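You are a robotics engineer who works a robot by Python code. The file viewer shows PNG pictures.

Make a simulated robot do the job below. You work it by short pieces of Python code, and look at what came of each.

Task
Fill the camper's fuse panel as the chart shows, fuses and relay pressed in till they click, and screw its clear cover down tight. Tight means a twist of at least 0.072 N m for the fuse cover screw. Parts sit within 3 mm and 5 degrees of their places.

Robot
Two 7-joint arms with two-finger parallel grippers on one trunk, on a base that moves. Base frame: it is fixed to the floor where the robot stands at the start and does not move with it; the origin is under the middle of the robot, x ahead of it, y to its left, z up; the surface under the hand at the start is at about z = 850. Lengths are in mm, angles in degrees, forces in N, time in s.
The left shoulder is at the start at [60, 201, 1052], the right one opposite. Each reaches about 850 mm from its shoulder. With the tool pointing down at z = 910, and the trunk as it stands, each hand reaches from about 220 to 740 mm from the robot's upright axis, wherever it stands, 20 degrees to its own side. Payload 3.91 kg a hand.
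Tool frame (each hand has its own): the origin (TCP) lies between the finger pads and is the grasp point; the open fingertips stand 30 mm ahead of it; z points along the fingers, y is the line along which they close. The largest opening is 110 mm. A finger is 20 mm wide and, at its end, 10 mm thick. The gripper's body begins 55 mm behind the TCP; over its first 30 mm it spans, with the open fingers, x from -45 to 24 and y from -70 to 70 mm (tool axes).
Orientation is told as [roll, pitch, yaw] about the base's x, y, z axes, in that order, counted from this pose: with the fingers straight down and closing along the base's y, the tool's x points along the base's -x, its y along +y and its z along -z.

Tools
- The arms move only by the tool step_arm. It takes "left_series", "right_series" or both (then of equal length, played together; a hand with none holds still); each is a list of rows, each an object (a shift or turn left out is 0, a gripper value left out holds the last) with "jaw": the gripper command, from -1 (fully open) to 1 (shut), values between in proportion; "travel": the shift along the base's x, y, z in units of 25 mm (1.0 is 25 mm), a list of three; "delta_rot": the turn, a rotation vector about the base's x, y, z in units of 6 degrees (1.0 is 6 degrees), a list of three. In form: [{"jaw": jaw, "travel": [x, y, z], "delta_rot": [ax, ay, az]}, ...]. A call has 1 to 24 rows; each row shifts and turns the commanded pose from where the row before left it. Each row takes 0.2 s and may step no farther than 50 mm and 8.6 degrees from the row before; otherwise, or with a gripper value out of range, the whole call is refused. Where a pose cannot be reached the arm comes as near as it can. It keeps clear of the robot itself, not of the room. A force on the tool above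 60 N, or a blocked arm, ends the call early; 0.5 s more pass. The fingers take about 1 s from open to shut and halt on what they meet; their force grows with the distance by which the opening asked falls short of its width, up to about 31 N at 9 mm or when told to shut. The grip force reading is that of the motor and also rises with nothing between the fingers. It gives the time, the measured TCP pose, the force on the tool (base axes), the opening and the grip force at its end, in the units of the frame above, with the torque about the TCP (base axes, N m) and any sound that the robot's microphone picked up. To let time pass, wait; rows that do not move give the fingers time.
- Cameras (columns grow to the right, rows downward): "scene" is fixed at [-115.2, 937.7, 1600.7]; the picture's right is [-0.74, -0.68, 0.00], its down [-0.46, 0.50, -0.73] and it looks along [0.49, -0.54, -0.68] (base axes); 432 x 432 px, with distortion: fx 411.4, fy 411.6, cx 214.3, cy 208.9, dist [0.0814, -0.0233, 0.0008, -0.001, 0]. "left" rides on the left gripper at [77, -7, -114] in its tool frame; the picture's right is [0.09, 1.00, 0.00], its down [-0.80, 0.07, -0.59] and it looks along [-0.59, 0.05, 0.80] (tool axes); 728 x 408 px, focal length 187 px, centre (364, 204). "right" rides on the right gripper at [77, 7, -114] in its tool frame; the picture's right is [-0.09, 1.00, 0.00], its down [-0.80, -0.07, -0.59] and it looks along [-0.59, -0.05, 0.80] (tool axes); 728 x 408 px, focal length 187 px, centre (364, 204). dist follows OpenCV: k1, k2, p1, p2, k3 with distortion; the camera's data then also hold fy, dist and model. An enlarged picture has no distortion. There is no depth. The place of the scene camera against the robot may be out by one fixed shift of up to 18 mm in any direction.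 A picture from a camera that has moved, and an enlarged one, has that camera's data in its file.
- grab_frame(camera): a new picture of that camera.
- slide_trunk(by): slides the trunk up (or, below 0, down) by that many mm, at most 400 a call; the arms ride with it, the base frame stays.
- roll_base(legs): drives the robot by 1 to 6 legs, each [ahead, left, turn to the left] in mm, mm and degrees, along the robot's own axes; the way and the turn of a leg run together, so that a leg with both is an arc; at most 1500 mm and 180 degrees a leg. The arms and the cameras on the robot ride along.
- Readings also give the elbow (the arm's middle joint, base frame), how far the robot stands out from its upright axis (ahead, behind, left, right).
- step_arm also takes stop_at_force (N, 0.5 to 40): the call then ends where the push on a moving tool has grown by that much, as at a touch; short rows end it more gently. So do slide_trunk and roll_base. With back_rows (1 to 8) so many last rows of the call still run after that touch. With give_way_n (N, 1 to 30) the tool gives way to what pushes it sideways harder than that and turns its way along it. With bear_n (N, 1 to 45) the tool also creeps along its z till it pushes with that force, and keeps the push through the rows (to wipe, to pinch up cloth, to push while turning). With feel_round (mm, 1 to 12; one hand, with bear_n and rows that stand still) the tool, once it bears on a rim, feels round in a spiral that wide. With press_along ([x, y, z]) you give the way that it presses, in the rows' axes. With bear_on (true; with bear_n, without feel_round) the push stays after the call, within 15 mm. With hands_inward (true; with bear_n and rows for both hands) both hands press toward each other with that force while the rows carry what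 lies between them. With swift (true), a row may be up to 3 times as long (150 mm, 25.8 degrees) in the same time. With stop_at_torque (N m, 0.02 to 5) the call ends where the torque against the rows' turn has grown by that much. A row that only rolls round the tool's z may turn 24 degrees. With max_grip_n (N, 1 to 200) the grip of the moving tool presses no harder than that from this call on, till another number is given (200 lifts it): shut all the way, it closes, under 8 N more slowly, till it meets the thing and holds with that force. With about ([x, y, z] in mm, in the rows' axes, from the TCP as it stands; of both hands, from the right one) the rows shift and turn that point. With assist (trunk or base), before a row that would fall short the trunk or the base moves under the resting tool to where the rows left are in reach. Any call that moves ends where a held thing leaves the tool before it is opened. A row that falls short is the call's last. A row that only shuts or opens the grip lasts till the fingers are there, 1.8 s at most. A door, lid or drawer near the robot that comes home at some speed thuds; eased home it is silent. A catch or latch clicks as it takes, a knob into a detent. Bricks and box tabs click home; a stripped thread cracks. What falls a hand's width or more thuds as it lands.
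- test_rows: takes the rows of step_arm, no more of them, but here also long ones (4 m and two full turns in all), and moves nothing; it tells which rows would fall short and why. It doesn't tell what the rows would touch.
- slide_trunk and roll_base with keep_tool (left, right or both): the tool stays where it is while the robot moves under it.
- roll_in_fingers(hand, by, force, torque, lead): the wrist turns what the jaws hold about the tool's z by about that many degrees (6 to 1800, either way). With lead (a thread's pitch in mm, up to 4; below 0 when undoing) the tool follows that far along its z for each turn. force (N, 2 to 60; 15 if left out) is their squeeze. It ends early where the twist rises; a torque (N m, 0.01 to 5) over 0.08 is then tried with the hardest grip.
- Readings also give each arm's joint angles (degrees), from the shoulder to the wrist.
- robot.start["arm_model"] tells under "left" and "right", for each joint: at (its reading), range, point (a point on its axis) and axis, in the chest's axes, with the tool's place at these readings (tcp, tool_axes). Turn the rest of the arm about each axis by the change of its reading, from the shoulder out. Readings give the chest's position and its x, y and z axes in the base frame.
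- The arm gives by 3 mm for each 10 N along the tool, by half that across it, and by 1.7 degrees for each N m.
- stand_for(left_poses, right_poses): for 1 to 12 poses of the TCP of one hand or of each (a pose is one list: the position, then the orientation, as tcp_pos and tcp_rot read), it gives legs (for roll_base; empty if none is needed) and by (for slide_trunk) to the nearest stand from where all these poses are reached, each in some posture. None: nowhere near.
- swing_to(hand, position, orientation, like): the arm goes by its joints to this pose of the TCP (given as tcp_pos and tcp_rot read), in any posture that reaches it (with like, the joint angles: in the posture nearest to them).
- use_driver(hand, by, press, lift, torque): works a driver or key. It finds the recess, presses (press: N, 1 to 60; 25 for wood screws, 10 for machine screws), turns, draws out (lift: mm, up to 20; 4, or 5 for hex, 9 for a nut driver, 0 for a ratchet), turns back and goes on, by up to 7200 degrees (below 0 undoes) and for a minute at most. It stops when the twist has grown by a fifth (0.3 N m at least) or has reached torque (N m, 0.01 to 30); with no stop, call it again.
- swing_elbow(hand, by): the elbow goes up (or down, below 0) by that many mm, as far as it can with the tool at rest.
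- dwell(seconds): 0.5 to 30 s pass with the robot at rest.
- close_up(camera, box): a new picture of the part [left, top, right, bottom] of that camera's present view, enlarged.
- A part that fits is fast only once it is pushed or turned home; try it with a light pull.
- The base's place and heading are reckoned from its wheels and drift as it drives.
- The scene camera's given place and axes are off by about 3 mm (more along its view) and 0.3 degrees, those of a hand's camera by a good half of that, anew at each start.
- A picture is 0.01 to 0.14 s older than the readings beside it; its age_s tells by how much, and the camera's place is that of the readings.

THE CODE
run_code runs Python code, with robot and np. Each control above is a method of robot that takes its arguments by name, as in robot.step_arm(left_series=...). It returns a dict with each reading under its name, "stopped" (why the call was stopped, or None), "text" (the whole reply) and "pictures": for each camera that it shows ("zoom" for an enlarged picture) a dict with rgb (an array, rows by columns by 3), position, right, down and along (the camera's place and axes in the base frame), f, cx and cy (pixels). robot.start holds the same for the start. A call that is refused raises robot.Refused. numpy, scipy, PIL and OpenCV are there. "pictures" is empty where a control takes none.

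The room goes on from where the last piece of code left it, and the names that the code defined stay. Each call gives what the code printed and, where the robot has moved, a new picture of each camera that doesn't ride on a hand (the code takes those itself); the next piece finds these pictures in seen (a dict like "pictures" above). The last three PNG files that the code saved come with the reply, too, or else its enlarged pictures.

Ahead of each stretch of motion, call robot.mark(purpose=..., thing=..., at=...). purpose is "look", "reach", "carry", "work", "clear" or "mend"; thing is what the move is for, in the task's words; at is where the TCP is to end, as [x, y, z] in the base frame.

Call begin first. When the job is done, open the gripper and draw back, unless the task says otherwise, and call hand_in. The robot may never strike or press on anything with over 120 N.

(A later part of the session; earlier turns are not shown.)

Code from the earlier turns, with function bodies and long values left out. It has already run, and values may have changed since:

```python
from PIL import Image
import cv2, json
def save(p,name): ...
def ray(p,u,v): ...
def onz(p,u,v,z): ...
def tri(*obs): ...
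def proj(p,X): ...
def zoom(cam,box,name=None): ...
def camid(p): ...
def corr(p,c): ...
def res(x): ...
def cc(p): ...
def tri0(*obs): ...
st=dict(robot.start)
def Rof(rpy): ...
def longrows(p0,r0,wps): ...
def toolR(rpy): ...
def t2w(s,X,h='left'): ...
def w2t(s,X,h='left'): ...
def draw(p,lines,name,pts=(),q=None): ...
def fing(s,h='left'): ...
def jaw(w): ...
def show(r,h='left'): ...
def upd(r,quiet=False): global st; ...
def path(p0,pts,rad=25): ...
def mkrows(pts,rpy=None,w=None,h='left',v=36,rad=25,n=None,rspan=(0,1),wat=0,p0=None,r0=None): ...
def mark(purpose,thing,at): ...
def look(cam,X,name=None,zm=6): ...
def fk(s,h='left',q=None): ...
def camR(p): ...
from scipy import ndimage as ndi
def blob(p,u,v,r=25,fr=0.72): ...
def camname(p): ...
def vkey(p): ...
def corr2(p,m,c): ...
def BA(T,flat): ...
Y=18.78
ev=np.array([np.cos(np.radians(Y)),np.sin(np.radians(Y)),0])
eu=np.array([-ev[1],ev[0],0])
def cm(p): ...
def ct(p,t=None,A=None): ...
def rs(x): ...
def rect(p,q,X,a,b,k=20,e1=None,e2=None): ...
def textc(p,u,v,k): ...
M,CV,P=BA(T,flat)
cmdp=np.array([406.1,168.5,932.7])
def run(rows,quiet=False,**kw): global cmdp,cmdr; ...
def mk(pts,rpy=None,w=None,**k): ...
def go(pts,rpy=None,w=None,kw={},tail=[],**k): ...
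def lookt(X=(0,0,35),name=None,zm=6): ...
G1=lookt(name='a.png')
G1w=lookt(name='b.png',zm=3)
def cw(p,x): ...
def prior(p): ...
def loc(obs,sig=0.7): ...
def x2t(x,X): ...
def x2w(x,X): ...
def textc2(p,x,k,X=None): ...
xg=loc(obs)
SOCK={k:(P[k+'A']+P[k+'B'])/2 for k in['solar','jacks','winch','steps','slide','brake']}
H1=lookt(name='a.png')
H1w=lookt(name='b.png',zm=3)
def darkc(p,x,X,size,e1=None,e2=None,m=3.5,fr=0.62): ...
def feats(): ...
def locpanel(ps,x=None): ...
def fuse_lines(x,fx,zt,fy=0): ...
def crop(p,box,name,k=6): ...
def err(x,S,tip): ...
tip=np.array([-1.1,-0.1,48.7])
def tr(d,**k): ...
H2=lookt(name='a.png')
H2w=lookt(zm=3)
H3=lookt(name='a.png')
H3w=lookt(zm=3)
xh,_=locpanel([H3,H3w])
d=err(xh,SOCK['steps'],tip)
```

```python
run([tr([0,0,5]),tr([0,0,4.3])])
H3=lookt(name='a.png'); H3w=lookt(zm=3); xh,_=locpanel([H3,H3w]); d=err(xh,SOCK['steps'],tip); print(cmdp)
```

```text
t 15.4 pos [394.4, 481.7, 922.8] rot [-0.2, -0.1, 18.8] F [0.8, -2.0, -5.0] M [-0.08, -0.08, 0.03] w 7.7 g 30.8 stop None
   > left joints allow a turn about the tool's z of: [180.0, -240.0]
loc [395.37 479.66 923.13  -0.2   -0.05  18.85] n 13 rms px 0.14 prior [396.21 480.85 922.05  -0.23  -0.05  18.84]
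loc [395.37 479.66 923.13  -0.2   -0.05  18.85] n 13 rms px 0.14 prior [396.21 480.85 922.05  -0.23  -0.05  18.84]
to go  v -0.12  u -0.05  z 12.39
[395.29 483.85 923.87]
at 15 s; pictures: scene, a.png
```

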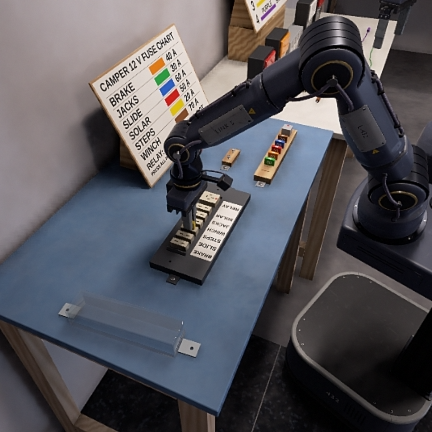

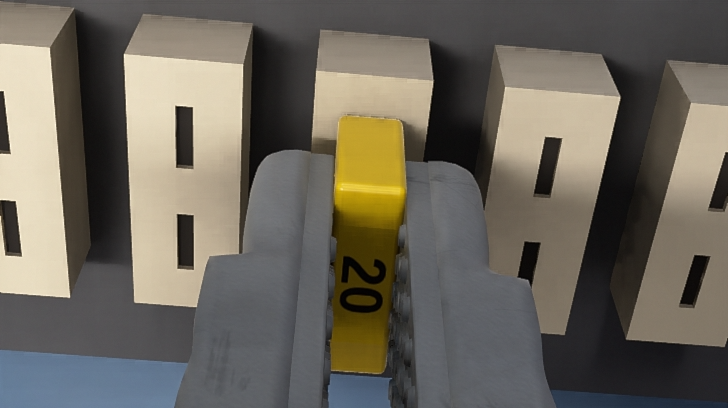

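```python
NAMES={'20':'yellow 20 A fuse','30':'green 30 A fuse','40':'orange 40 A fuse','50':'red 50 A fuse','60':'blue 60 A fuse','70':'brown 70 A fuse'}
DEST={'20':'steps','30':'jacks','40':'brake','50':'solar','60':'slide','70':'winch'}
OFFR=np.array([0.5,3.4,-1.0]); OFFP=np.array([0.1,4.4,-1.4])
left_in=['30','40','50','60','70']
def inview(q,X,m=30):
    u,v=proj(q,X); return m<u<728-m and m<v<408-m
def locrack(ps,skip=(),extra=[]):
    x=prior(ps[0])
    for it in range(2):
        obs=[(p,*textc2(p,x,k),P[k]) for p in ps for k in left_in if k not in skip and inview(cw(p,x),P[k])]
        o=[darkc(p,x,X,(9.2,2.3),m=3) for p in ps for X in RS.values()]
        x=loc(obs+[a[0] for a in o if a]+extra)
    return x
RS={}
def to_rack(prev,k):
    mark('clear',NAMES[prev],cmdp+[0,0,35]); run([{'jaw':jaw(16.5)}],quiet=True)
    tg=P[k]+OFFR; tg[2]=929
    mark('reach',NAMES[k],[tg[0],tg[1],905.5])
    go([[cmdp[0],cmdp[1],968],[tg[0],tg[1],960],tg],[0,0,Y],rad=24,v=38)
to_rack('20','30')
A1=lookt(name='a.png'); A1w=lookt(name='b.png',zm=2.5); xa=locrack([A1,A1w]); print(x2t(xa,P['30']),cmdp)
S5=look('scene',SOCK['steps']+[0,0,8],'c.png',6)
```

```text
t 20.2 pos [414.8, 135.6, 929.2] rot [-0.1, -0.1, 18.8] F [0.1, 0.3, 0.2] M [0.0, -0.01, -0.01] w 16.6 g 0.2 stop None
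   > left joints allow a turn about the tool's z of: [250.0, -200.0]
loc [416.67 135.03 930.45  -0.09  -0.08  18.88] n 6 rms px 0.06 prior [416.06 136.07 929.76  -0.09  -0.08  18.88]
loc [416.67 135.03 930.45  -0.09  -0.08  18.88] n 6 rms px 0.06 prior [416.06 136.07 929.76  -0.09  -0.08  18.88]
[ 0.13  0.24 37.54] [417.03 138.58 929.  ]
at 20 s; pictures: scene, a.png, b.png, c.png
```

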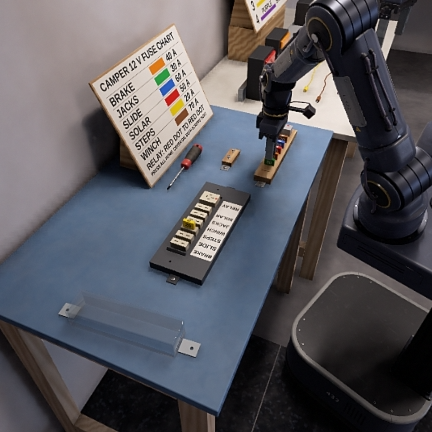

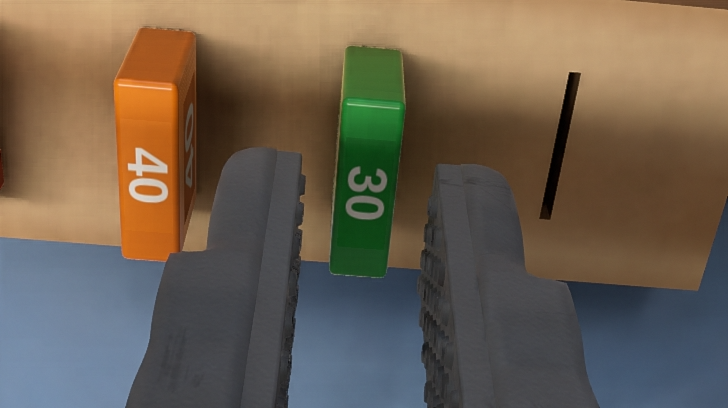

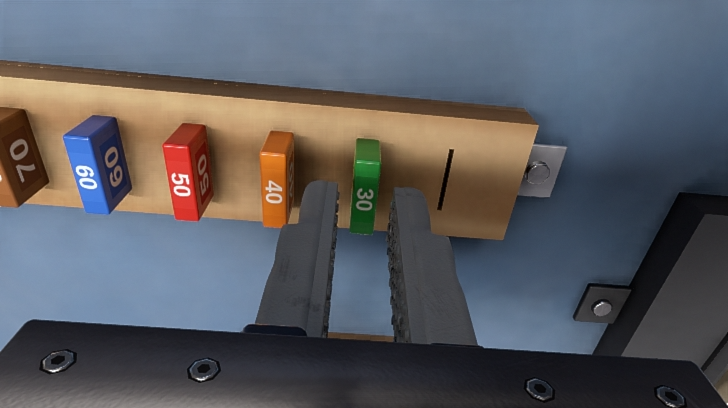

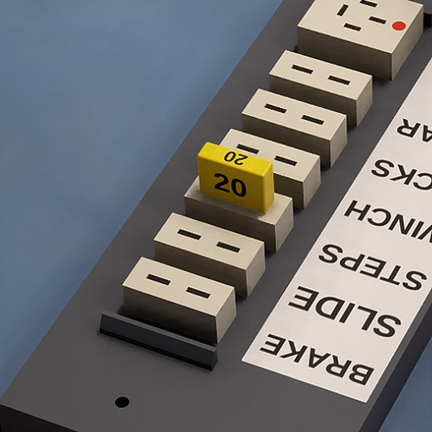

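```python
def grip(k,xa):
    global tip,G1,G1w,xg
    d=P[k]-x2w(xa,[0,0,14.4]); print('down',d)
    go([cmdp+d],[0,0,Y],v=12,tail=[{'jaw':1.0}])
    G1=lookt(name='a.png'); G1w=lookt(zm=2.5)
    xg=locrack([G1,G1w]); f=x2t(xg,P[k]); f2=onz(ct(G1),*textc2(G1,xg,k),f[2]); print('fuse in tool',f,f2)
    tip=np.array([f2[0],-0.1,f[2]+34.3]); left_in.remove(k)
    assert 6.5<st['left_grip_width']<9.5
def carry(k,zc=975):
    global xh,d,H1,H1w
    S=SOCK[DEST[k]]; tg=S+tip[0]*ev-tip[1]*eu+[0,0,tip[2]+3.5]+OFFP
    mark('carry',NAMES[k]+' to '+DEST[k].upper(),tg-[0,0,16])
    go([[cmdp[0],cmdp[1],zc],[tg[0],tg[1],zc],tg],[0,0,Y],rad=25,v=36)
    H1=lookt(name='b.png'); H1w=lookt(zm=3); xh,_=locpanel([H1,H1w]); d=err(xh,S,tip); print(cmdp,'off',cmdp-xh[:3])
    draw(H1,fuse_lines(xh,tip[0],tip[2]-34.3,tip[1])[2:],'b.png',q=cw(H1,xh))
    look('scene',S+[0,0,12],'c.png',10)
grip('30',xa); carry('30',968)
```

```text
down [ -0.16   0.16 -23.14]
t 21.8 pos [414.4, 137.5, 905.9] rot [0.0, 0.0, 18.9] F [0.9, 0.9, 0.0] M [0.0, -0.01, 0.02] w 7.5 g 31.3 stop None
   > left joints allow a turn about the tool's z of: [250.0, -200.0]
loc [416.17 135.03 906.64   0.03   0.06  18.9 ] n 6 rms px 0.19 prior [415.38 135.27 905.42   0.     0.06  18.91]
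loc [416.17 135.03 906.64   0.03   0.06  18.9 ] n 6 rms px 0.19 prior [415.38 135.27 905.42   0.     0.06  18.91]
fuse in tool [-0.41  0.02 13.73] [-0.37 -0.01 13.73]
t 25.5 pos [410.4, 431.1, 936.1] rot [0.0, 0.0, 18.9] F [-0.8, -0.8, 0.5] M [0.0, -0.04, 0.0] w 7.5 g 31.0 stop None
   > left joints allow a turn about the tool's z of: [190.0, -230.0]
loc [412.47 429.89 937.79   0.04   0.05  18.92] n 16 rms px 0.11 prior [412.01 430.55 937.06   0.     0.05  18.94]
loc [412.47 429.89 937.8    0.04   0.05  18.92] n 16 rms px 0.11 prior [412.01 430.55 937.06   0.     0.05  18.94]
to go  v 0.57  u 0.44  z -2.95
[412.92 434.91 936.95] off [ 0.45  5.02 -0.85]
at 25 s; pictures: scene, a.png, b.png, c.png
```

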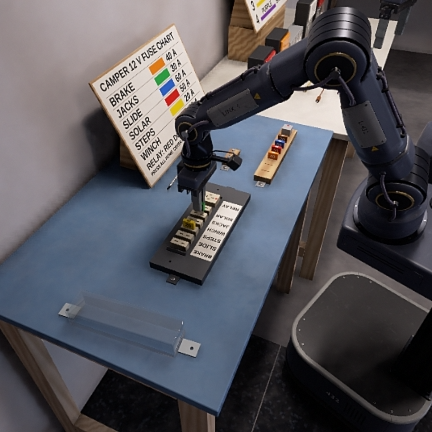

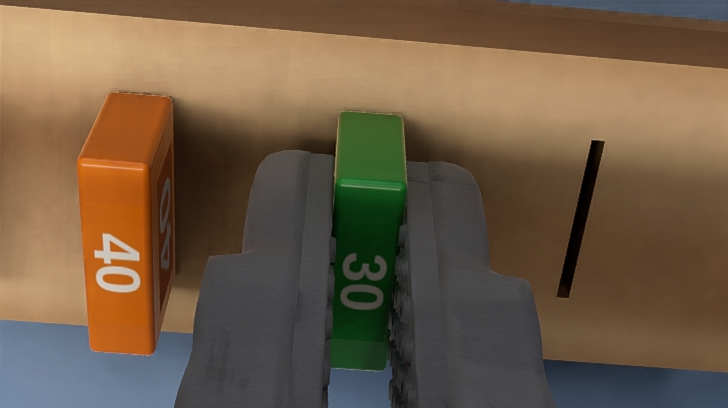

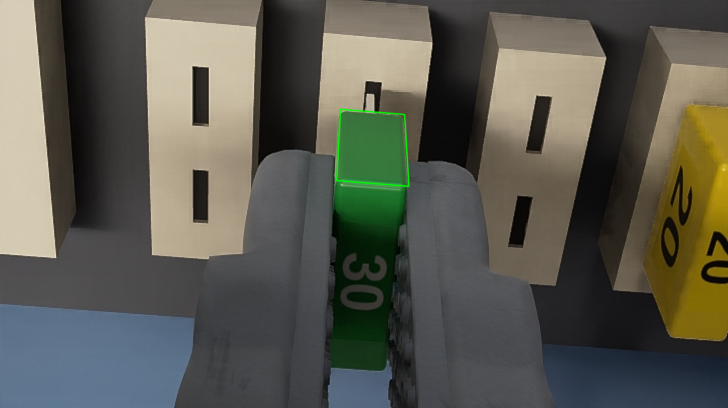

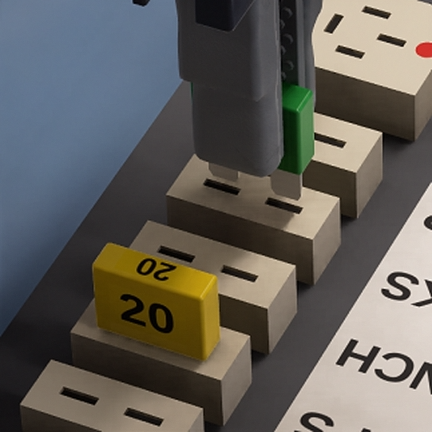

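```python
def meas(S,name='a.png'):
    global xh,d,H2,H2w
    H2=lookt(name=name); H2w=lookt(zm=2.5); xh,_=locpanel([H2,H2w]); d=err(xh,S,tip); print('off',cmdp-xh[:3]); return d
def enter(k,c):
    S=SOCK[DEST[k]]
    mark('work','press '+NAMES[k]+' into '+DEST[k].upper(),[*cmdp[:2],cmdp[2]+d[2]-12.5])
    dz=d[2]-4.3
    run([tr([c[0],c[1],dz*0.16])]+[tr([0,0,dz*0.28])]*3,stop_at_force=6)
    meas(S)
    return d[2]>2.3 and not st['stopped']
def press(k):
    S=SOCK[DEST[k]]; z0=cmdp[2]; dz=-(12.45-d[2])-5.7
    r=run([tr([0,0,dz/6])]*6,stop_at_force=28)
    meas(S,'b.png')
    ok='snap' in r['text'] and not r['stopped']
    if ok:
        run([tr([0,0,5]),tr([0,0,3.8])]); meas(S,'c.png')
    return ok and d[2]>12
if enter('30',d*0.2): print(press('30'))
```

```text
t 26.6 pos [412.2, 434.2, 931.0] rot [-0.1, 0.0, 18.8] F [0.5, -0.7, 2.4] M [-0.01, -0.01, 0.01] w 7.5 g 31.0 stop None
   > left joints allow a turn about the tool's z of: [190.0, -230.0]
loc [412.89 430.71 931.59  -0.09   0.04  18.87] n 16 rms px 0.15 prior [412.61 430.58 931.16  -0.13   0.04  18.83]
loc [412.89 430.71 931.6   -0.09   0.04  18.88] n 16 rms px 0.15 prior [412.61 430.58 931.16  -0.13   0.04  18.83]
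to go  v -0.11  u -0.09  z 3.26
off [ 0.1   4.32 -1.89]
t 28.1 pos [412.0, 432.8, 920.8] rot [0.1, -0.2, 18.8] F [-1.7, 1.0, 17.0] M [-0.03, 0.04, -0.05] w 7.5 g 31.0 stop None
   > left joints allow a turn about the tool's z of: [190.0, -230.0]
   > heard: snap
loc [412.75 430.36 922.2    0.17  -0.16  18.87] n 15 rms px 1.2 prior [412.44 430.01 922.63   0.12  -0.15  18.85]
loc [412.75 430.36 922.2    0.17  -0.16  18.87] n 15 rms px 1.21 prior [412.44 430.01 922.63   0.12  -0.15  18.85]
to go  v -0.02  u -0.03  z 12.65
off [ 0.25  4.67 -7.39]
t 28.8 pos [412.0, 433.0, 920.9] rot [-0.2, 0.1, 18.7] F [0.6, -1.1, -5.5] M [0.0, -0.09, 0.0] w 7.5 g 30.9 stop None
   > left joints allow a turn about the tool's z of: [190.0, -230.0]
loc [412.84 430.62 922.27  -0.1    0.09  18.83] n 15 rms px 1.22 prior [412.61 431.66 921.31  -0.19   0.11  18.83]
loc [412.84 430.62 922.27  -0.1    0.09  18.83] n 15 rms px 1.21 prior [412.61 431.66 921.31  -0.19   0.11  18.83]
to go  v 0.01  u -0.02  z 12.58
off [0.15 4.4  1.34]
True
at 29 s; pictures: scene, a.png, b.png, c.png
```

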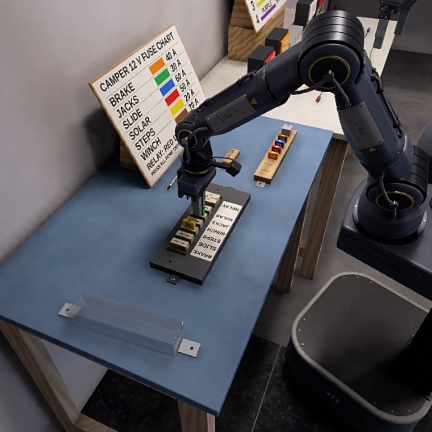

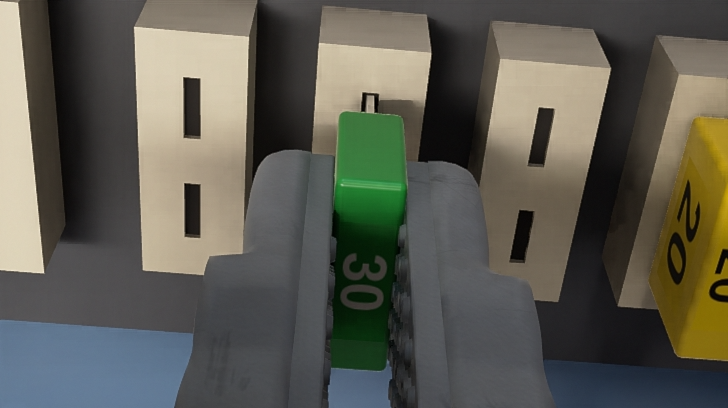

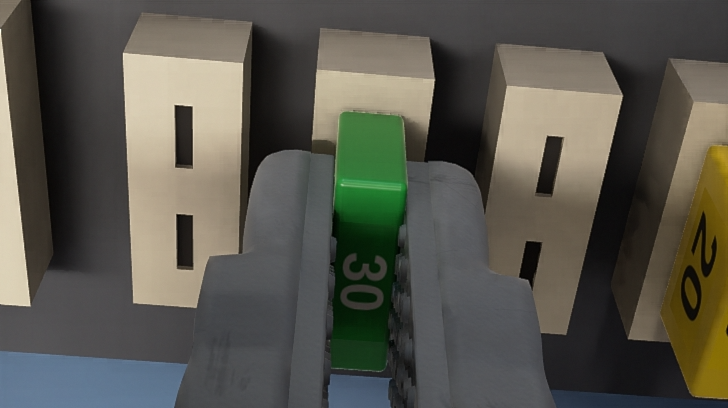

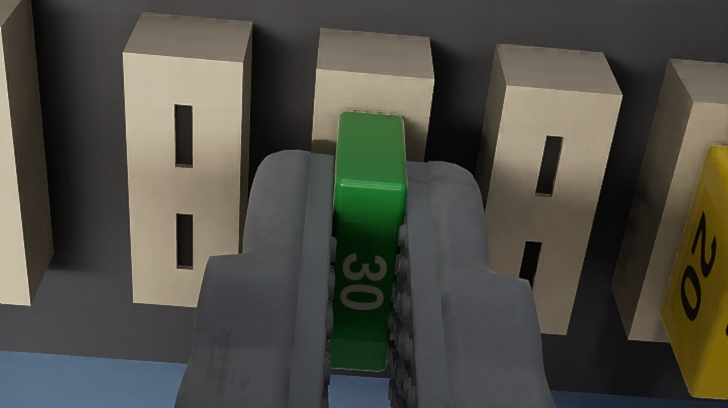

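```python
filled=['steps','jacks']
def feats():
    F=[(P[k],(9.4,2.5),ev,eu) for k in P if k[-1] in 'AB' and k[:-1] not in filled]
    if 'relay' not in filled: F+=[(P[k],(7.4,2.5),ev,eu) for k in('r1','r2','r3')]+[(P['r4'],(7.4,2.5),eu,-ev)]
    return F
def zoomb(box,name=None):
    q=zoom('left',box,name); q['st']={k:v for k,v in st.items() if k not in('pictures','text')}; q['cam']='left'; return q
def lookw(X,name=None,zm=6,x=None):
    return lookt(w2t(st,X) if x is None else x2t(x,X),name,zm)
xh,_=locpanel([H2,H2w])
PATCH=[]
def addpatch(x,X,a,b,zm=6):
    p=lookw(X,None,zm,x); im,W=rect(p,cw(p,x),X,a,b,k=6); PATCH.append((np.array(X,float),a,b,im.astype(np.float32).mean(2))); return im
ims=[]
RC=(P['r2']+P['r3'])/2
for S in [RC]+[SOCK[k] for k in SOCK]:
    X=S-41*ev; X[2]=870.9; ims.append(addpatch(xh,X,8,8))
Image.fromarray(np.hstack(ims)).save('c.png')
def patchobs(p,x,pt,m=3,th=0.85):
    X,a,b,tp=pt; q=cw(p,x)
    if not all(inview(q,X+sa*a*ev+sb*b*eu,1) for sa in(-1,1) for sb in(-1,1)): return None
    im,W=rect(p,q,X,a+m,b+m,k=6); c=cv2.matchTemplate(im.astype(np.float32).mean(2),tp,cv2.TM_CCOEFF_NORMED)
    i,j=np.unravel_index(np.argmax(c),c.shape)
    if c[i,j]<th or not(0<i<c.shape[0]-1 and 0<j<c.shape[1]-1): return None
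    di=(c[i-1,j]-c[i+1,j])/(2*(c[i-1,j]-2*c[i,j]+c[i+1,j])); dj=(c[i,j-1]-c[i,j+1])/(2*(c[i,j-1]-2*c[i,j]+c[i,j+1]))
    return (p,*proj(q,X+((i+di)/6-m)*ev+((j+dj)/6-m)*eu),X)
def locpanel(ps,x=None):
    x=prior(ps[0]) if x is None else x
    ps=list(ps)+[lookt((30,0,65),None,3)]
    for m in(4,2):
        o=[darkc(p,x,X,sz,e1,e2,m) for p in ps for X,sz,e1,e2 in feats()]
        o=[a[0] for a in o if a]; o2=[a for a in (patchobs(p,x,pt,m) for p in ps for pt in PATCH) if a]
        x=loc(o+o2)
    print('slots',len(o),'patches',len(o2))
    return x,o
locpanel([H2,H2w])
to_rack('30','40')
A1=lookt(name='a.png'); A1w=lookt(name='b.png',zm=2.5); xa=locrack([A1,A1w]); print(x2t(xa,P['40']),cmdp)
```

```text
loc [412.78 430.65 922.27  -0.13   0.11  18.85] n 14 rms px 0.17 prior [412.61 431.66 921.31  -0.19   0.11  18.83]
loc [412.79 430.65 922.27  -0.13   0.11  18.84] n 14 rms px 0.17 prior [412.61 431.66 921.31  -0.19   0.11  18.83]
loc [412.78 430.64 922.29  -0.11   0.1   18.85] n 38 rms px 0.13 prior [412.61 431.66 921.31  -0.19   0.11  18.83]
loc [412.78 430.64 922.29  -0.11   0.1   18.85] n 38 rms px 0.12 prior [412.61 431.66 921.31  -0.19   0.11  18.83]
slots 25 patches 13
t 34.2 pos [424.2, 106.1, 928.2] rot [0.1, 0.0, 19.0] F [0.1, -0.1, 0.2] M [0.03, 0.02, -0.03] w 17.0 g 0.2 stop None
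   > left joints allow a turn about the tool's z of: [260.0, -190.0]
loc [426.13 104.35 929.49   0.04   0.03  18.92] n 6 rms px 0.06 prior [426.27 104.06 929.21   0.03   0.03  18.94]
loc [426.13 104.35 929.49   0.04   0.03  18.92] n 6 rms px 0.06 prior [426.27 104.06 929.21   0.03   0.03  18.94]
[-0.91  0.28 36.58] [427.37 108.33 929.  ]
at 34 s; pictures: scene, c.png, a.png, b.png
```

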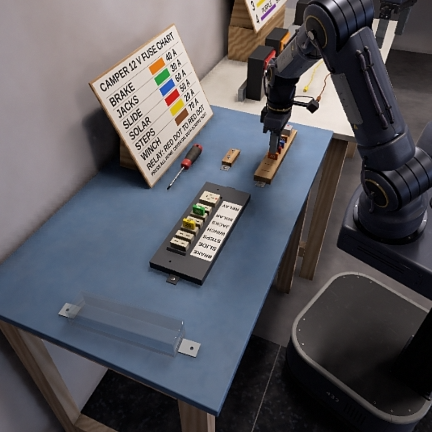

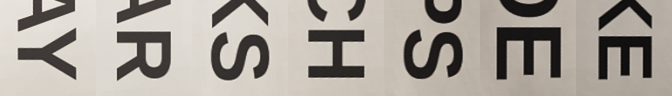

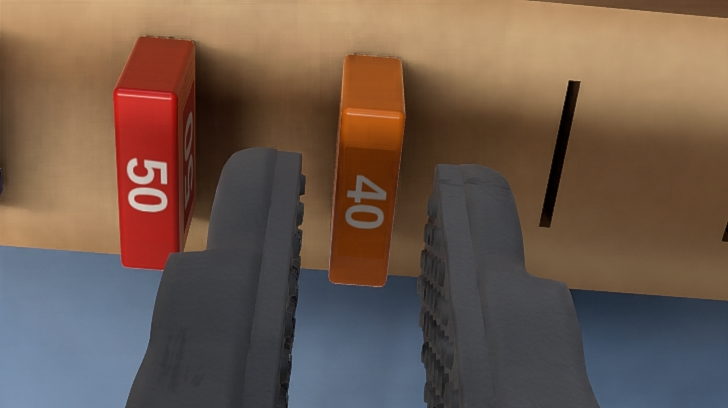

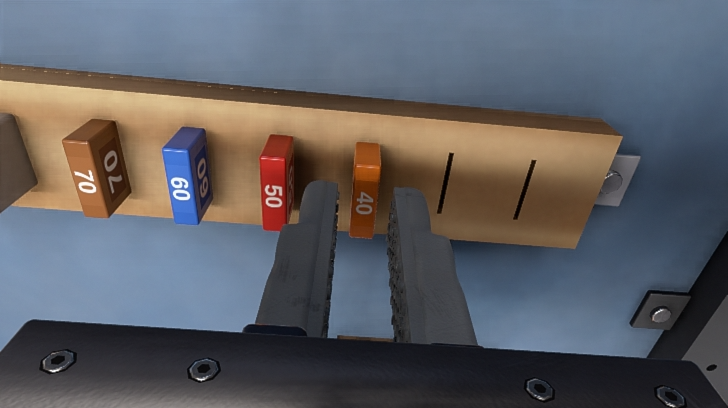

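```python
def slotc(p,x,X):
    q=cw(p,x)
    if not inview(q,X,60): return None
    im,W=rect(p,q,X,17,4); g=im.astype(float).mean(2)
    bg=cv2.morphologyEx(g,cv2.MORPH_CLOSE,np.ones((1,70),np.uint8)); lab,n=ndi.label(g<bg*0.6)
    for i in range(1,n+1):
        yy,xx=np.nonzero(lab==i); ea=(np.ptp(yy)+1)/20; eb=(np.ptp(xx)+1)/20
        if 25<ea<27.5 and 1.4<eb<2.8: return proj(q,W[yy,xx].mean(0)),(ea,eb)
def addslots(ps,x):
    for k in NAMES:
        if k not in left_in and k not in RS:
            for p in ps:
                a=slotc(p,x,np.r_[P[k][:2],870.6])
                if a: RS[k]=onz(cw(p,x),*a[0],870.6); print(k,RS[k],RS[k]-P[k],a[1]); break
def locrack(ps,skip=(),extra=[]):
    x=prior(ps[0])
    for it in range(2):
        obs=[(p,*textc2(p,x,k),P[k]) for p in ps for k in left_in if k not in skip and inview(cw(p,x),P[k])]
        for p in ps:
            for X in RS.values():
                a=slotc(p,x,X)
                if a: obs.append((p,*a[0],X))
        x=loc(obs+extra)
    return x
addslots([A1,A1w],xa)
grip('40',xa); carry('40',976)
```

```text
20 [406.57 165.57 870.6 ] [  0.42   0.23 -22.32] (np.float64(26.25), np.float64(2.1))
30 [416.8  135.24 870.6 ] [  0.26   0.06 -22.32] (np.float64(26.3), np.float64(2.05))
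down [  0.75   0.57 -22.18]
t 36.1 pos [426.4, 105.7, 906.9] rot [0.1, 0.0, 19.0] F [-0.6, -0.5, 2.4] M [-0.02, -0.01, 0.01] w 7.9 g 31.3 stop None
   > left joints allow a turn about the tool's z of: [260.0, -190.0]
loc [427.8  104.87 908.14  -0.01   0.03  18.94] n 9 rms px 1.02 prior [428.27 105.11 906.94   0.08   0.05  18.98]
loc [427.8  104.87 908.14  -0.01   0.03  18.94] n 9 rms px 1.02 prior [428.27 105.11 906.94   0.08   0.05  18.98]
fuse in tool [ 0.84  0.36 15.22] [ 0.72 -0.12 15.22]
t 40.5 pos [377.9, 530.5, 939.2] rot [0.1, 0.0, 19.0] F [0.1, 0.4, 0.4] M [0.01, -0.01, 0.02] w 7.9 g 30.8 stop None
   > left joints allow a turn about the tool's z of: [170.0, -240.0]
loc [379.08 528.74 939.67   0.08   0.05  18.93] n 14 rms px 0.23 prior [379.15 530.2  940.59   0.07   0.07  18.95]
loc [379.07 528.74 939.68   0.08   0.05  18.93] n 14 rms px 0.24 prior [379.15 530.2  940.59   0.07   0.07  18.95]
slots 10 patches 4
to go  v 1.40  u -0.03  z -3.34
[380.44 533.61 938.44] off [ 1.37  4.87 -1.24]
at 41 s; pictures: scene, a.png, b.png, c.png
```

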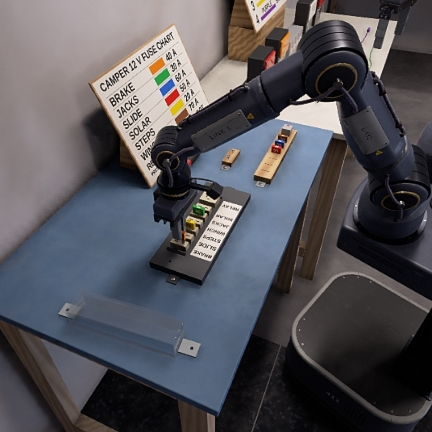

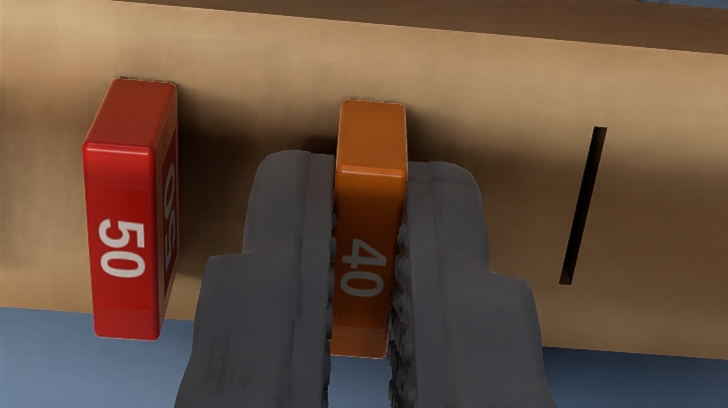

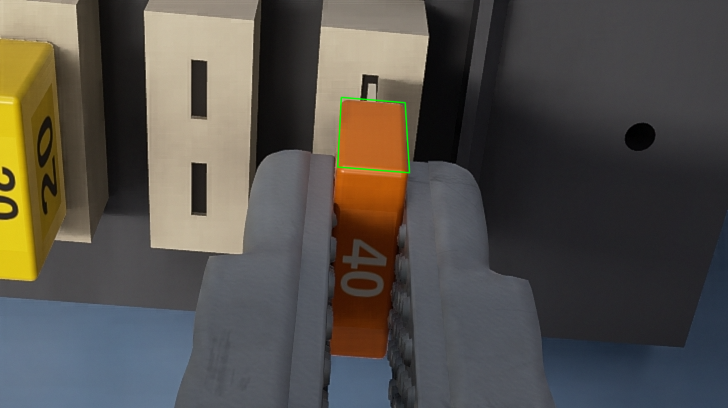

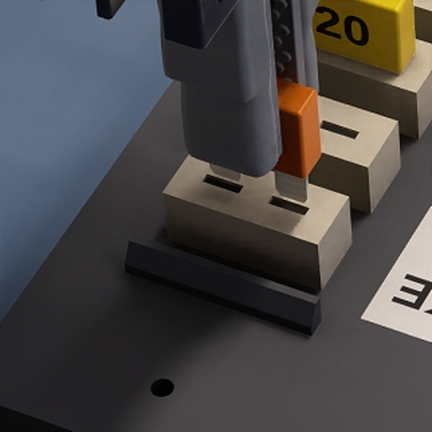

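```python
if enter('40',0.45*ev-0.4*eu): print(press('40'))
```

```text
t 41.6 pos [378.3, 531.3, 932.2] rot [0.2, 0.0, 19.0] F [0.0, 0.7, 2.5] M [0.07, -0.03, -0.01] w 7.9 g 30.9 stop None
   > left joints allow a turn about the tool's z of: [170.0, -240.0]
loc [380.25 528.85 933.24   0.21   0.02  18.9 ] n 18 rms px 0.22 prior [380.42 529.01 933.46   0.18   0.05  18.98]
loc [380.24 528.85 933.27   0.21   0.02  18.9 ] n 18 rms px 0.22 prior [380.42 529.01 933.46   0.18   0.05  18.98]
slots 10 patches 8
to go  v 0.22  u 0.13  z 3.08
off [ 0.75  4.53 -2.46]
t 43.2 pos [379.3, 530.9, 923.0] rot [0.3, -0.1, 18.9] F [-2.5, 1.2, 13.0] M [0.07, 0.17, -0.02] w 7.9 g 31.5 stop None
   > left joints allow a turn about the tool's z of: [170.0, -240.0]
   > heard: snap
loc [380.85 528.97 923.64   0.36  -0.07  18.89] n 19 rms px 0.22 prior [379.91 530.05 924.18   0.33  -0.04  18.95]
loc [380.82 528.97 923.68   0.36  -0.07  18.89] n 18 rms px 0.22 prior [379.91 530.05 924.18   0.33  -0.04  18.95]
slots 10 patches 8
to go  v -0.44  u 0.08  z 12.66
off [ 0.17  4.4  -7.95]
t 43.9 pos [379.4, 531.0, 923.0] rot [0.2, 0.0, 18.9] F [-1.4, 2.2, -3.6] M [0.12, -0.03, -0.02] w 7.9 g 30.3 stop None
   > left joints allow a turn about the tool's z of: [170.0, -240.0]
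loc [380.91 529.12 923.64   0.2    0.06  18.87] n 18 rms px 0.23 prior [382.08 530.35 924.55   0.18   0.09  18.93]
loc [380.89 529.12 923.67   0.21   0.06  18.88] n 18 rms px 0.24 prior [382.08 530.35 924.55   0.18   0.09  18.93]
slots 10 patches 8
to go  v -0.44  u 0.09  z 12.67
off [0.1  4.26 0.86]
True
at 44 s; pictures: scene, a.png, b.png, c.png
```

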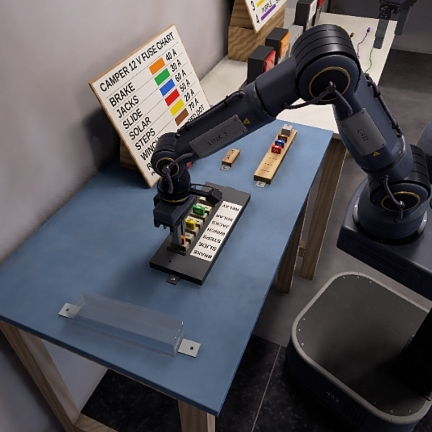

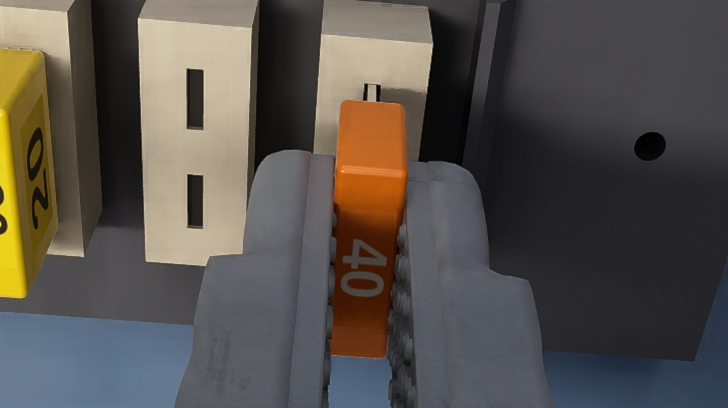

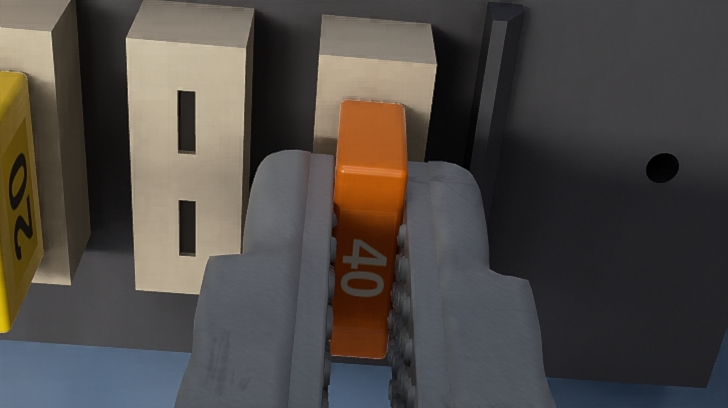

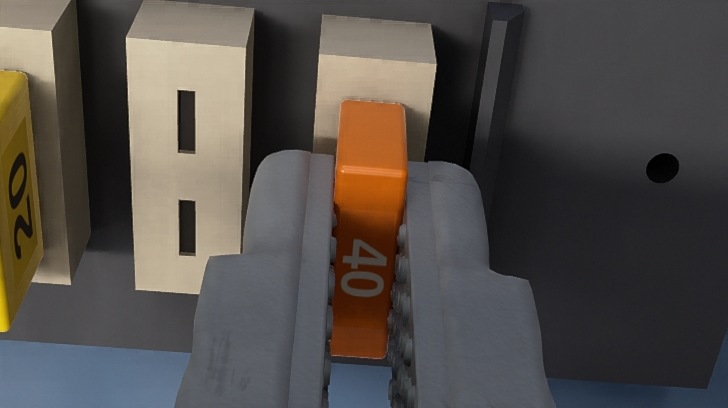

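```python
filled.append('brake')
xB=xh.copy(); HB=H2
q=cw(HB,xB)
print('hole2',onz(q,662.5,168,870.7),P['hole2'],np.linalg.norm(onz(q,646.5,168,870.7)-onz(q,678.5,168,870.7)))
PC=(P['hole1']+P['hole2'])/2
def pv(X): X=np.array(X)-PC; return np.array([X@ev,X@eu,X[2]])
for k in SOCK: print(k,pv(SOCK[k]))
print('relay',[pv(P[k]) for k in('r1','r2','r3','r4','dot')])
CB1=lookw([187,685,855],None,4,xB); CB2=lookw([437,795,855],None,4,xB); CB0=zoomb([0,0,728,408],'c.png')
to_rack('40','50')
A1=lookt(name='a.png'); A1w=lookt(name='b.png',zm=2.5); xa=locrack([A1,A1w]); print(x2t(xa,P['50']),cmdp); addslots([A1,A1w],xa)
```

```text
hole2 [364.33 574.16 870.7 ] [364.27 574.35 870.7 ] 5.1264900325284035
solar [ -0.01 -41.98  16.13]
jacks [ -0.02 -16.01  16.13]
winch [-0.03  9.95 16.13]
steps [-0.07 35.92 16.13]
slide [-0.09 61.91 16.12]
brake [-0.09 87.89 16.12]
relay [array([ -7.94, -82.95,  16.12]), array([  0.02, -91.35,  16.12]), array([  0.03, -74.54,  16.13]), array([  8.44, -82.89,  16.13]), array([-17.82, -82.97,  16.15])]
t 49.4 pos [437.1, 75.7, 925.8] rot [0.1, 0.1, 19.0] F [-0.3, 0.3, 0.8] M [0.01, 0.0, 0.0] w 17.0 g 0.0 stop None
   > left joints allow a turn about the tool's z of: [260.0, -180.0]
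loc [438.47  74.83 927.93   0.11   0.16  18.93] n 7 rms px 0.09 prior [439.42  75.28 928.68   0.1    0.16  18.97]
loc [438.47  74.83 927.93   0.11   0.16  18.93] n 7 rms px 0.09 prior [439.42  75.28 928.68   0.1    0.16  18.97]
[ 1.38  0.3  35.02] [437.44  78.1  929.  ]
40 [427.09 104.97 870.6 ] [  0.22   0.04 -22.32] (np.float64(26.35), np.float64(2.0))
at 49 s; pictures: scene, c.png, a.png, b.png
```

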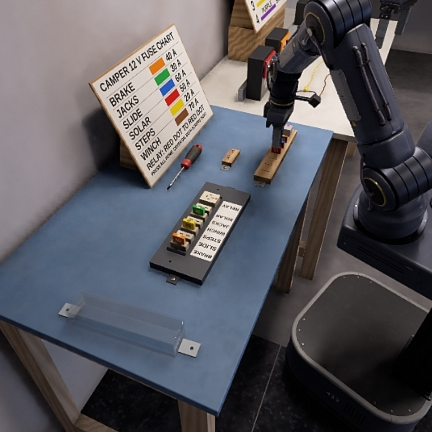

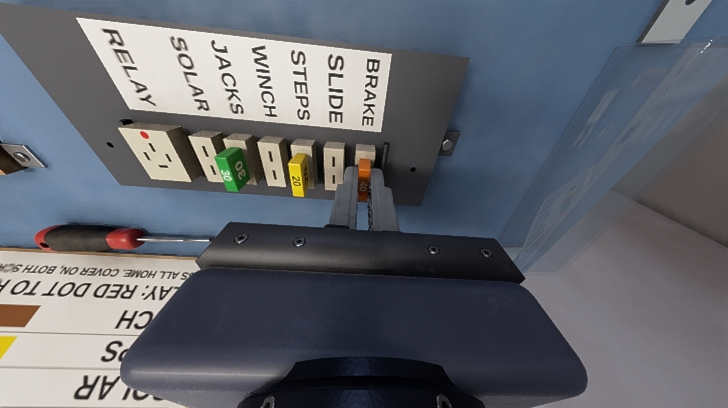

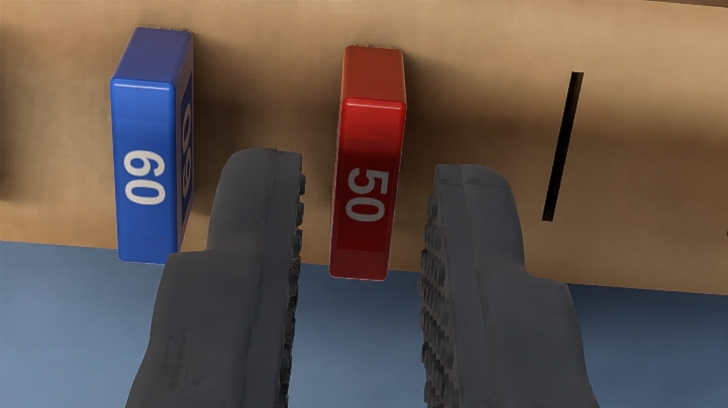

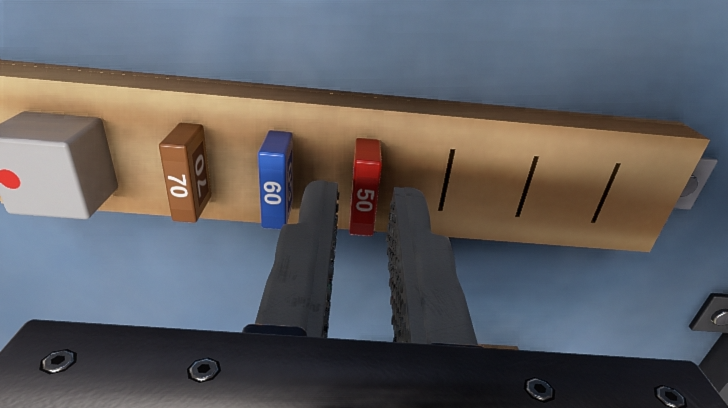

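```python
OFFR=np.array([0.65,3.85,-1.3])
def grip(k,xa):
    global tip,G1,G1w,xg
    assert abs(x2t(xa,P[k])[1])<2
    go([P[k]+[0,0,14.4]+OFFR],[0,0,Y],v=12,tail=[{'jaw':1.0}])
    G1=lookt(name='a.png'); G1w=lookt(zm=2.5)
    xg=locrack([G1,G1w],skip=[k]); f=x2t(xg,P[k]); f2=onz(ct(G1),*textc2(G1,xg,k),f[2]); print('fuse in tool',f,f2,'off',cmdp-xg[:3])
    tip=np.array([f2[0],-0.05,f[2]+34.3]); left_in.remove(k)
    assert 6.5<st['left_grip_width']<9.5
grip('50',xa); carry('50',972)
```

```text
t 51.3 pos [435.1, 75.0, 905.8] rot [0.2, 0.2, 19.0] F [0.7, -0.2, -0.3] M [0.01, -0.03, -0.01] w 7.7 g 30.7 stop None
   > left joints allow a turn about the tool's z of: [260.0, -180.0]
loc [437.03  74.05 906.49   0.2    0.24  18.96] n 7 rms px 0.1 prior [438.23  74.32 905.8    0.18   0.25  19.  ]
loc [437.03  74.05 906.49   0.2    0.24  18.96] n 7 rms px 0.1 prior [438.23  74.32 905.8    0.18   0.25  19.  ]
fuse in tool [-0.18  0.59 13.58] [-0.26  0.2  13.58] off [ 0.56  4.49 -0.48]
t 55.0 pos [418.6, 408.4, 937.8] rot [0.0, 0.1, 18.9] F [-0.8, -0.2, 0.5] M [-0.02, -0.03, -0.02] w 7.7 g 31.2 stop None
   > left joints allow a turn about the tool's z of: [190.0, -230.0]
loc [420.77 405.29 938.11   0.05   0.13  18.89] n 30 rms px 0.11 prior [421.82 406.31 938.59   0.03   0.12  18.9 ]
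loc [420.77 405.28 938.11   0.05   0.13  18.89] n 30 rms px 0.12 prior [421.82 406.31 938.59   0.03   0.12  18.9 ]
slots 22 patches 8
to go  v 0.83  u 0.37  z -3.41
[421.41 410.31 936.8 ] off [ 0.64  5.03 -1.31]
at 55 s; pictures: scene, a.png, b.png, c.png
```

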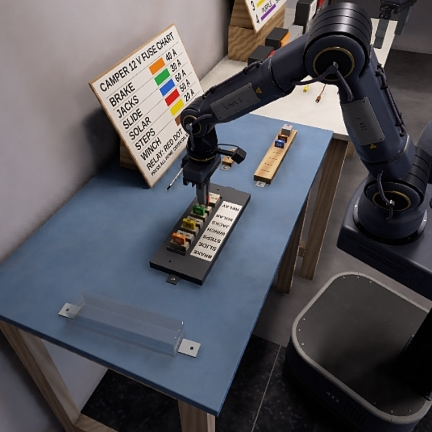

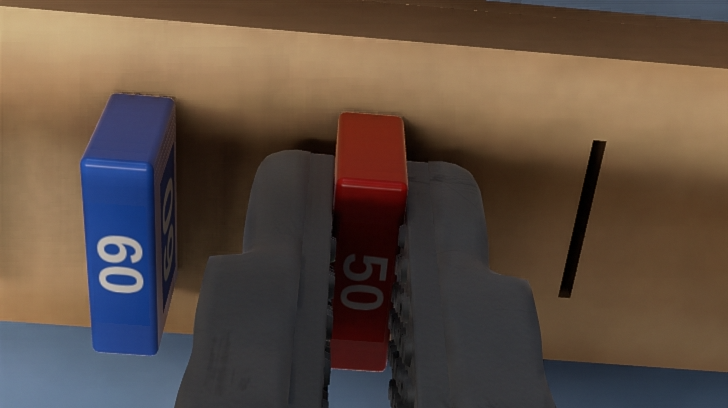

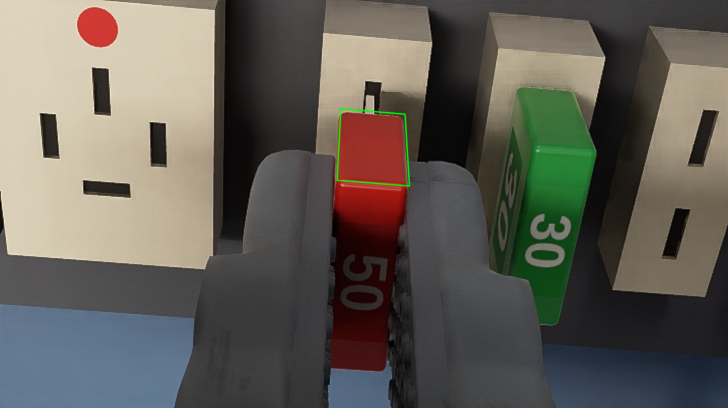

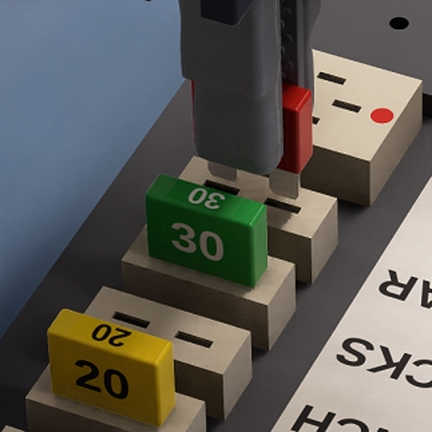

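```python
if enter('50',d*0.15): print(press('50'))
```

```text
t 56.3 pos [420.3, 408.3, 930.9] rot [0.2, 0.2, 18.9] F [-1.4, 0.1, 4.5] M [0.05, 0.04, 0.02] w 7.7 g 31.3 stop None
   > left joints allow a turn about the tool's z of: [190.0, -230.0]
loc [421.57 405.89 931.2    0.21   0.23  18.88] n 32 rms px 0.13 prior [421.84 405.91 930.43   0.17   0.23  18.92]
loc [421.57 405.89 931.19   0.21   0.23  18.89] n 32 rms px 0.13 prior [421.84 405.91 930.43   0.17   0.23  18.92]
slots 21 patches 11
to go  v -0.04  u -0.07  z 3.51
off [-0.06  4.51 -2.1 ]
t 57.8 pos [420.8, 407.9, 922.4] rot [0.2, 0.0, 18.9] F [-2.6, 1.4, 15.5] M [0.04, 0.1, -0.01] w 7.7 g 31.0 stop None
   > left joints allow a turn about the tool's z of: [200.0, -230.0]
   > heard: snap
loc [421.44 405.89 922.37   0.17   0.08  18.88] n 30 rms px 0.13 prior [422.06 406.73 921.31   0.16   0.06  18.86]
loc [421.45 405.88 922.36   0.18   0.07  18.88] n 32 rms px 0.13 prior [422.06 406.73 921.31   0.16   0.06  18.86]
slots 21 patches 11
to go  v -0.06  u -0.08  z 12.34
off [ 0.07  4.52 -7.91]
t 58.5 pos [420.9, 408.0, 922.4] rot [0.1, 0.2, 18.9] F [-0.5, 0.3, -2.4] M [0.02, 0.1, 0.01] w 7.7 g 30.5 stop None
   > left joints allow a turn about the tool's z of: [190.0, -230.0]
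loc [421.55 405.98 922.39   0.11   0.23  18.89] n 31 rms px 0.14 prior [422.16 407.22 922.18   0.11   0.21  18.87]
loc [421.55 405.97 922.39   0.11   0.23  18.89] n 32 rms px 0.14 prior [422.16 407.22 922.18   0.11   0.21  18.87]
slots 21 patches 11
to go  v -0.05  u -0.07  z 12.31
off [-0.04  4.43  0.86]
True
at 59 s; pictures: scene, a.png, b.png, c.png
```

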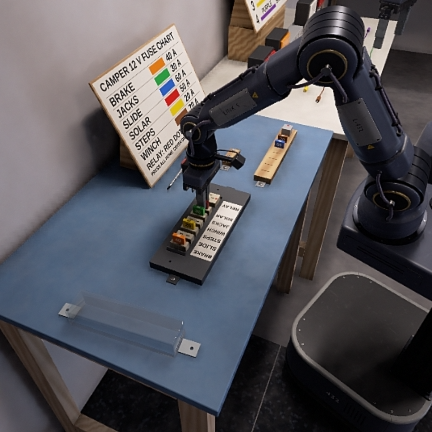

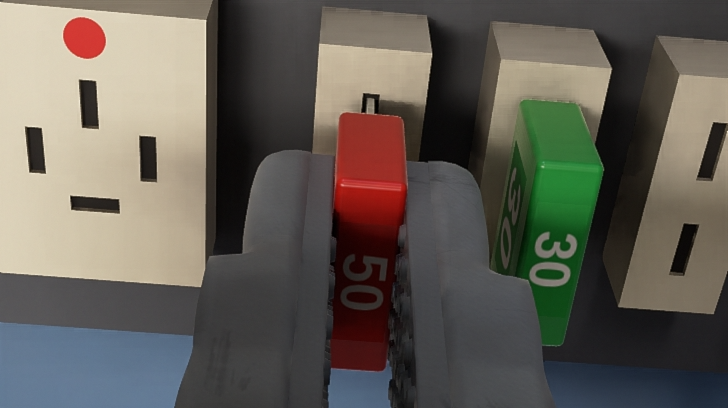

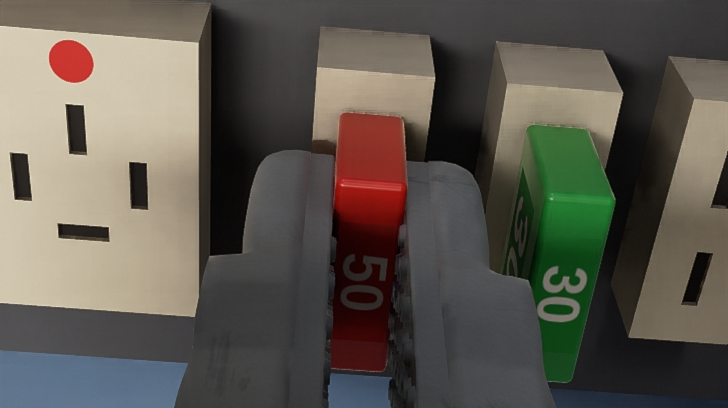

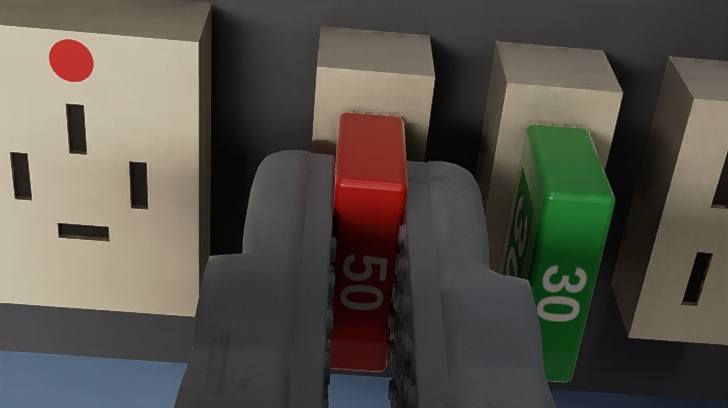

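```python
filled.append('solar')
def to_rack(prev,k):
    mark('clear',NAMES[prev],cmdp+[0,0,35]); run([{'jaw':jaw(14.5)}])
    tg=P[k]+OFFR; tg[2]=929
    mark('reach',NAMES[k],[tg[0],tg[1],906])
    p1=cmdp+[0,0,24]
    rows=mk([[cmdp[0],cmdp[1],972],[tg[0],tg[1],960],tg],[-0.1,-0.12,Y-0.1],w=18,wat=0.15,rad=24,v=40,p0=p1)
    run([tr([0,0,9]),tr([0,0,15])]+rows)
to_rack('50','60')
A1=lookt(name='a.png'); A1w=lookt(name='b.png',zm=2.5); xa=locrack([A1,A1w]); print(x2t(xa,P['60']),cmdp); addslots([A1,A1w],xa)
```

```text
t 59.5 pos [421.3, 408.2, 922.6] rot [0.1, 0.2, 18.8] F [-0.9, 0.1, 0.1] M [0.0, 0.0, -0.03] w 14.9 g 0.1 stop None
   > left_mean force: [0.02, 0.17, -1.1]
   > right_mean force: [0.08, -0.2, -0.05]
   > left joints allow a turn about the tool's z of: [190.0, -230.0]
t 63.6 pos [444.5, 45.7, 931.2] rot [-0.1, 0.1, 18.9] F [-0.1, -0.5, 0.5] M [0.0, -0.02, 0.04] w 17.6 g 0.1 stop None
   > left joints allow a turn about the tool's z of: [260.0, -180.0]
loc [446.53  44.12 931.93  -0.09   0.21  18.88] n 6 rms px 0.11 prior [445.87  44.13 932.23  -0.1    0.21  18.91]
loc [446.53  44.12 931.93  -0.09   0.21  18.88] n 6 rms px 0.11 prior [445.87  44.13 932.23  -0.1    0.21  18.91]
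[-0.83  0.07 39.01] [447.84  48.19 929.  ]
50 [437.39  74.72 870.6 ] [  0.45   0.02 -22.32] (np.float64(26.3), np.float64(2.05))
at 64 s; pictures: scene, a.png, b.png
```

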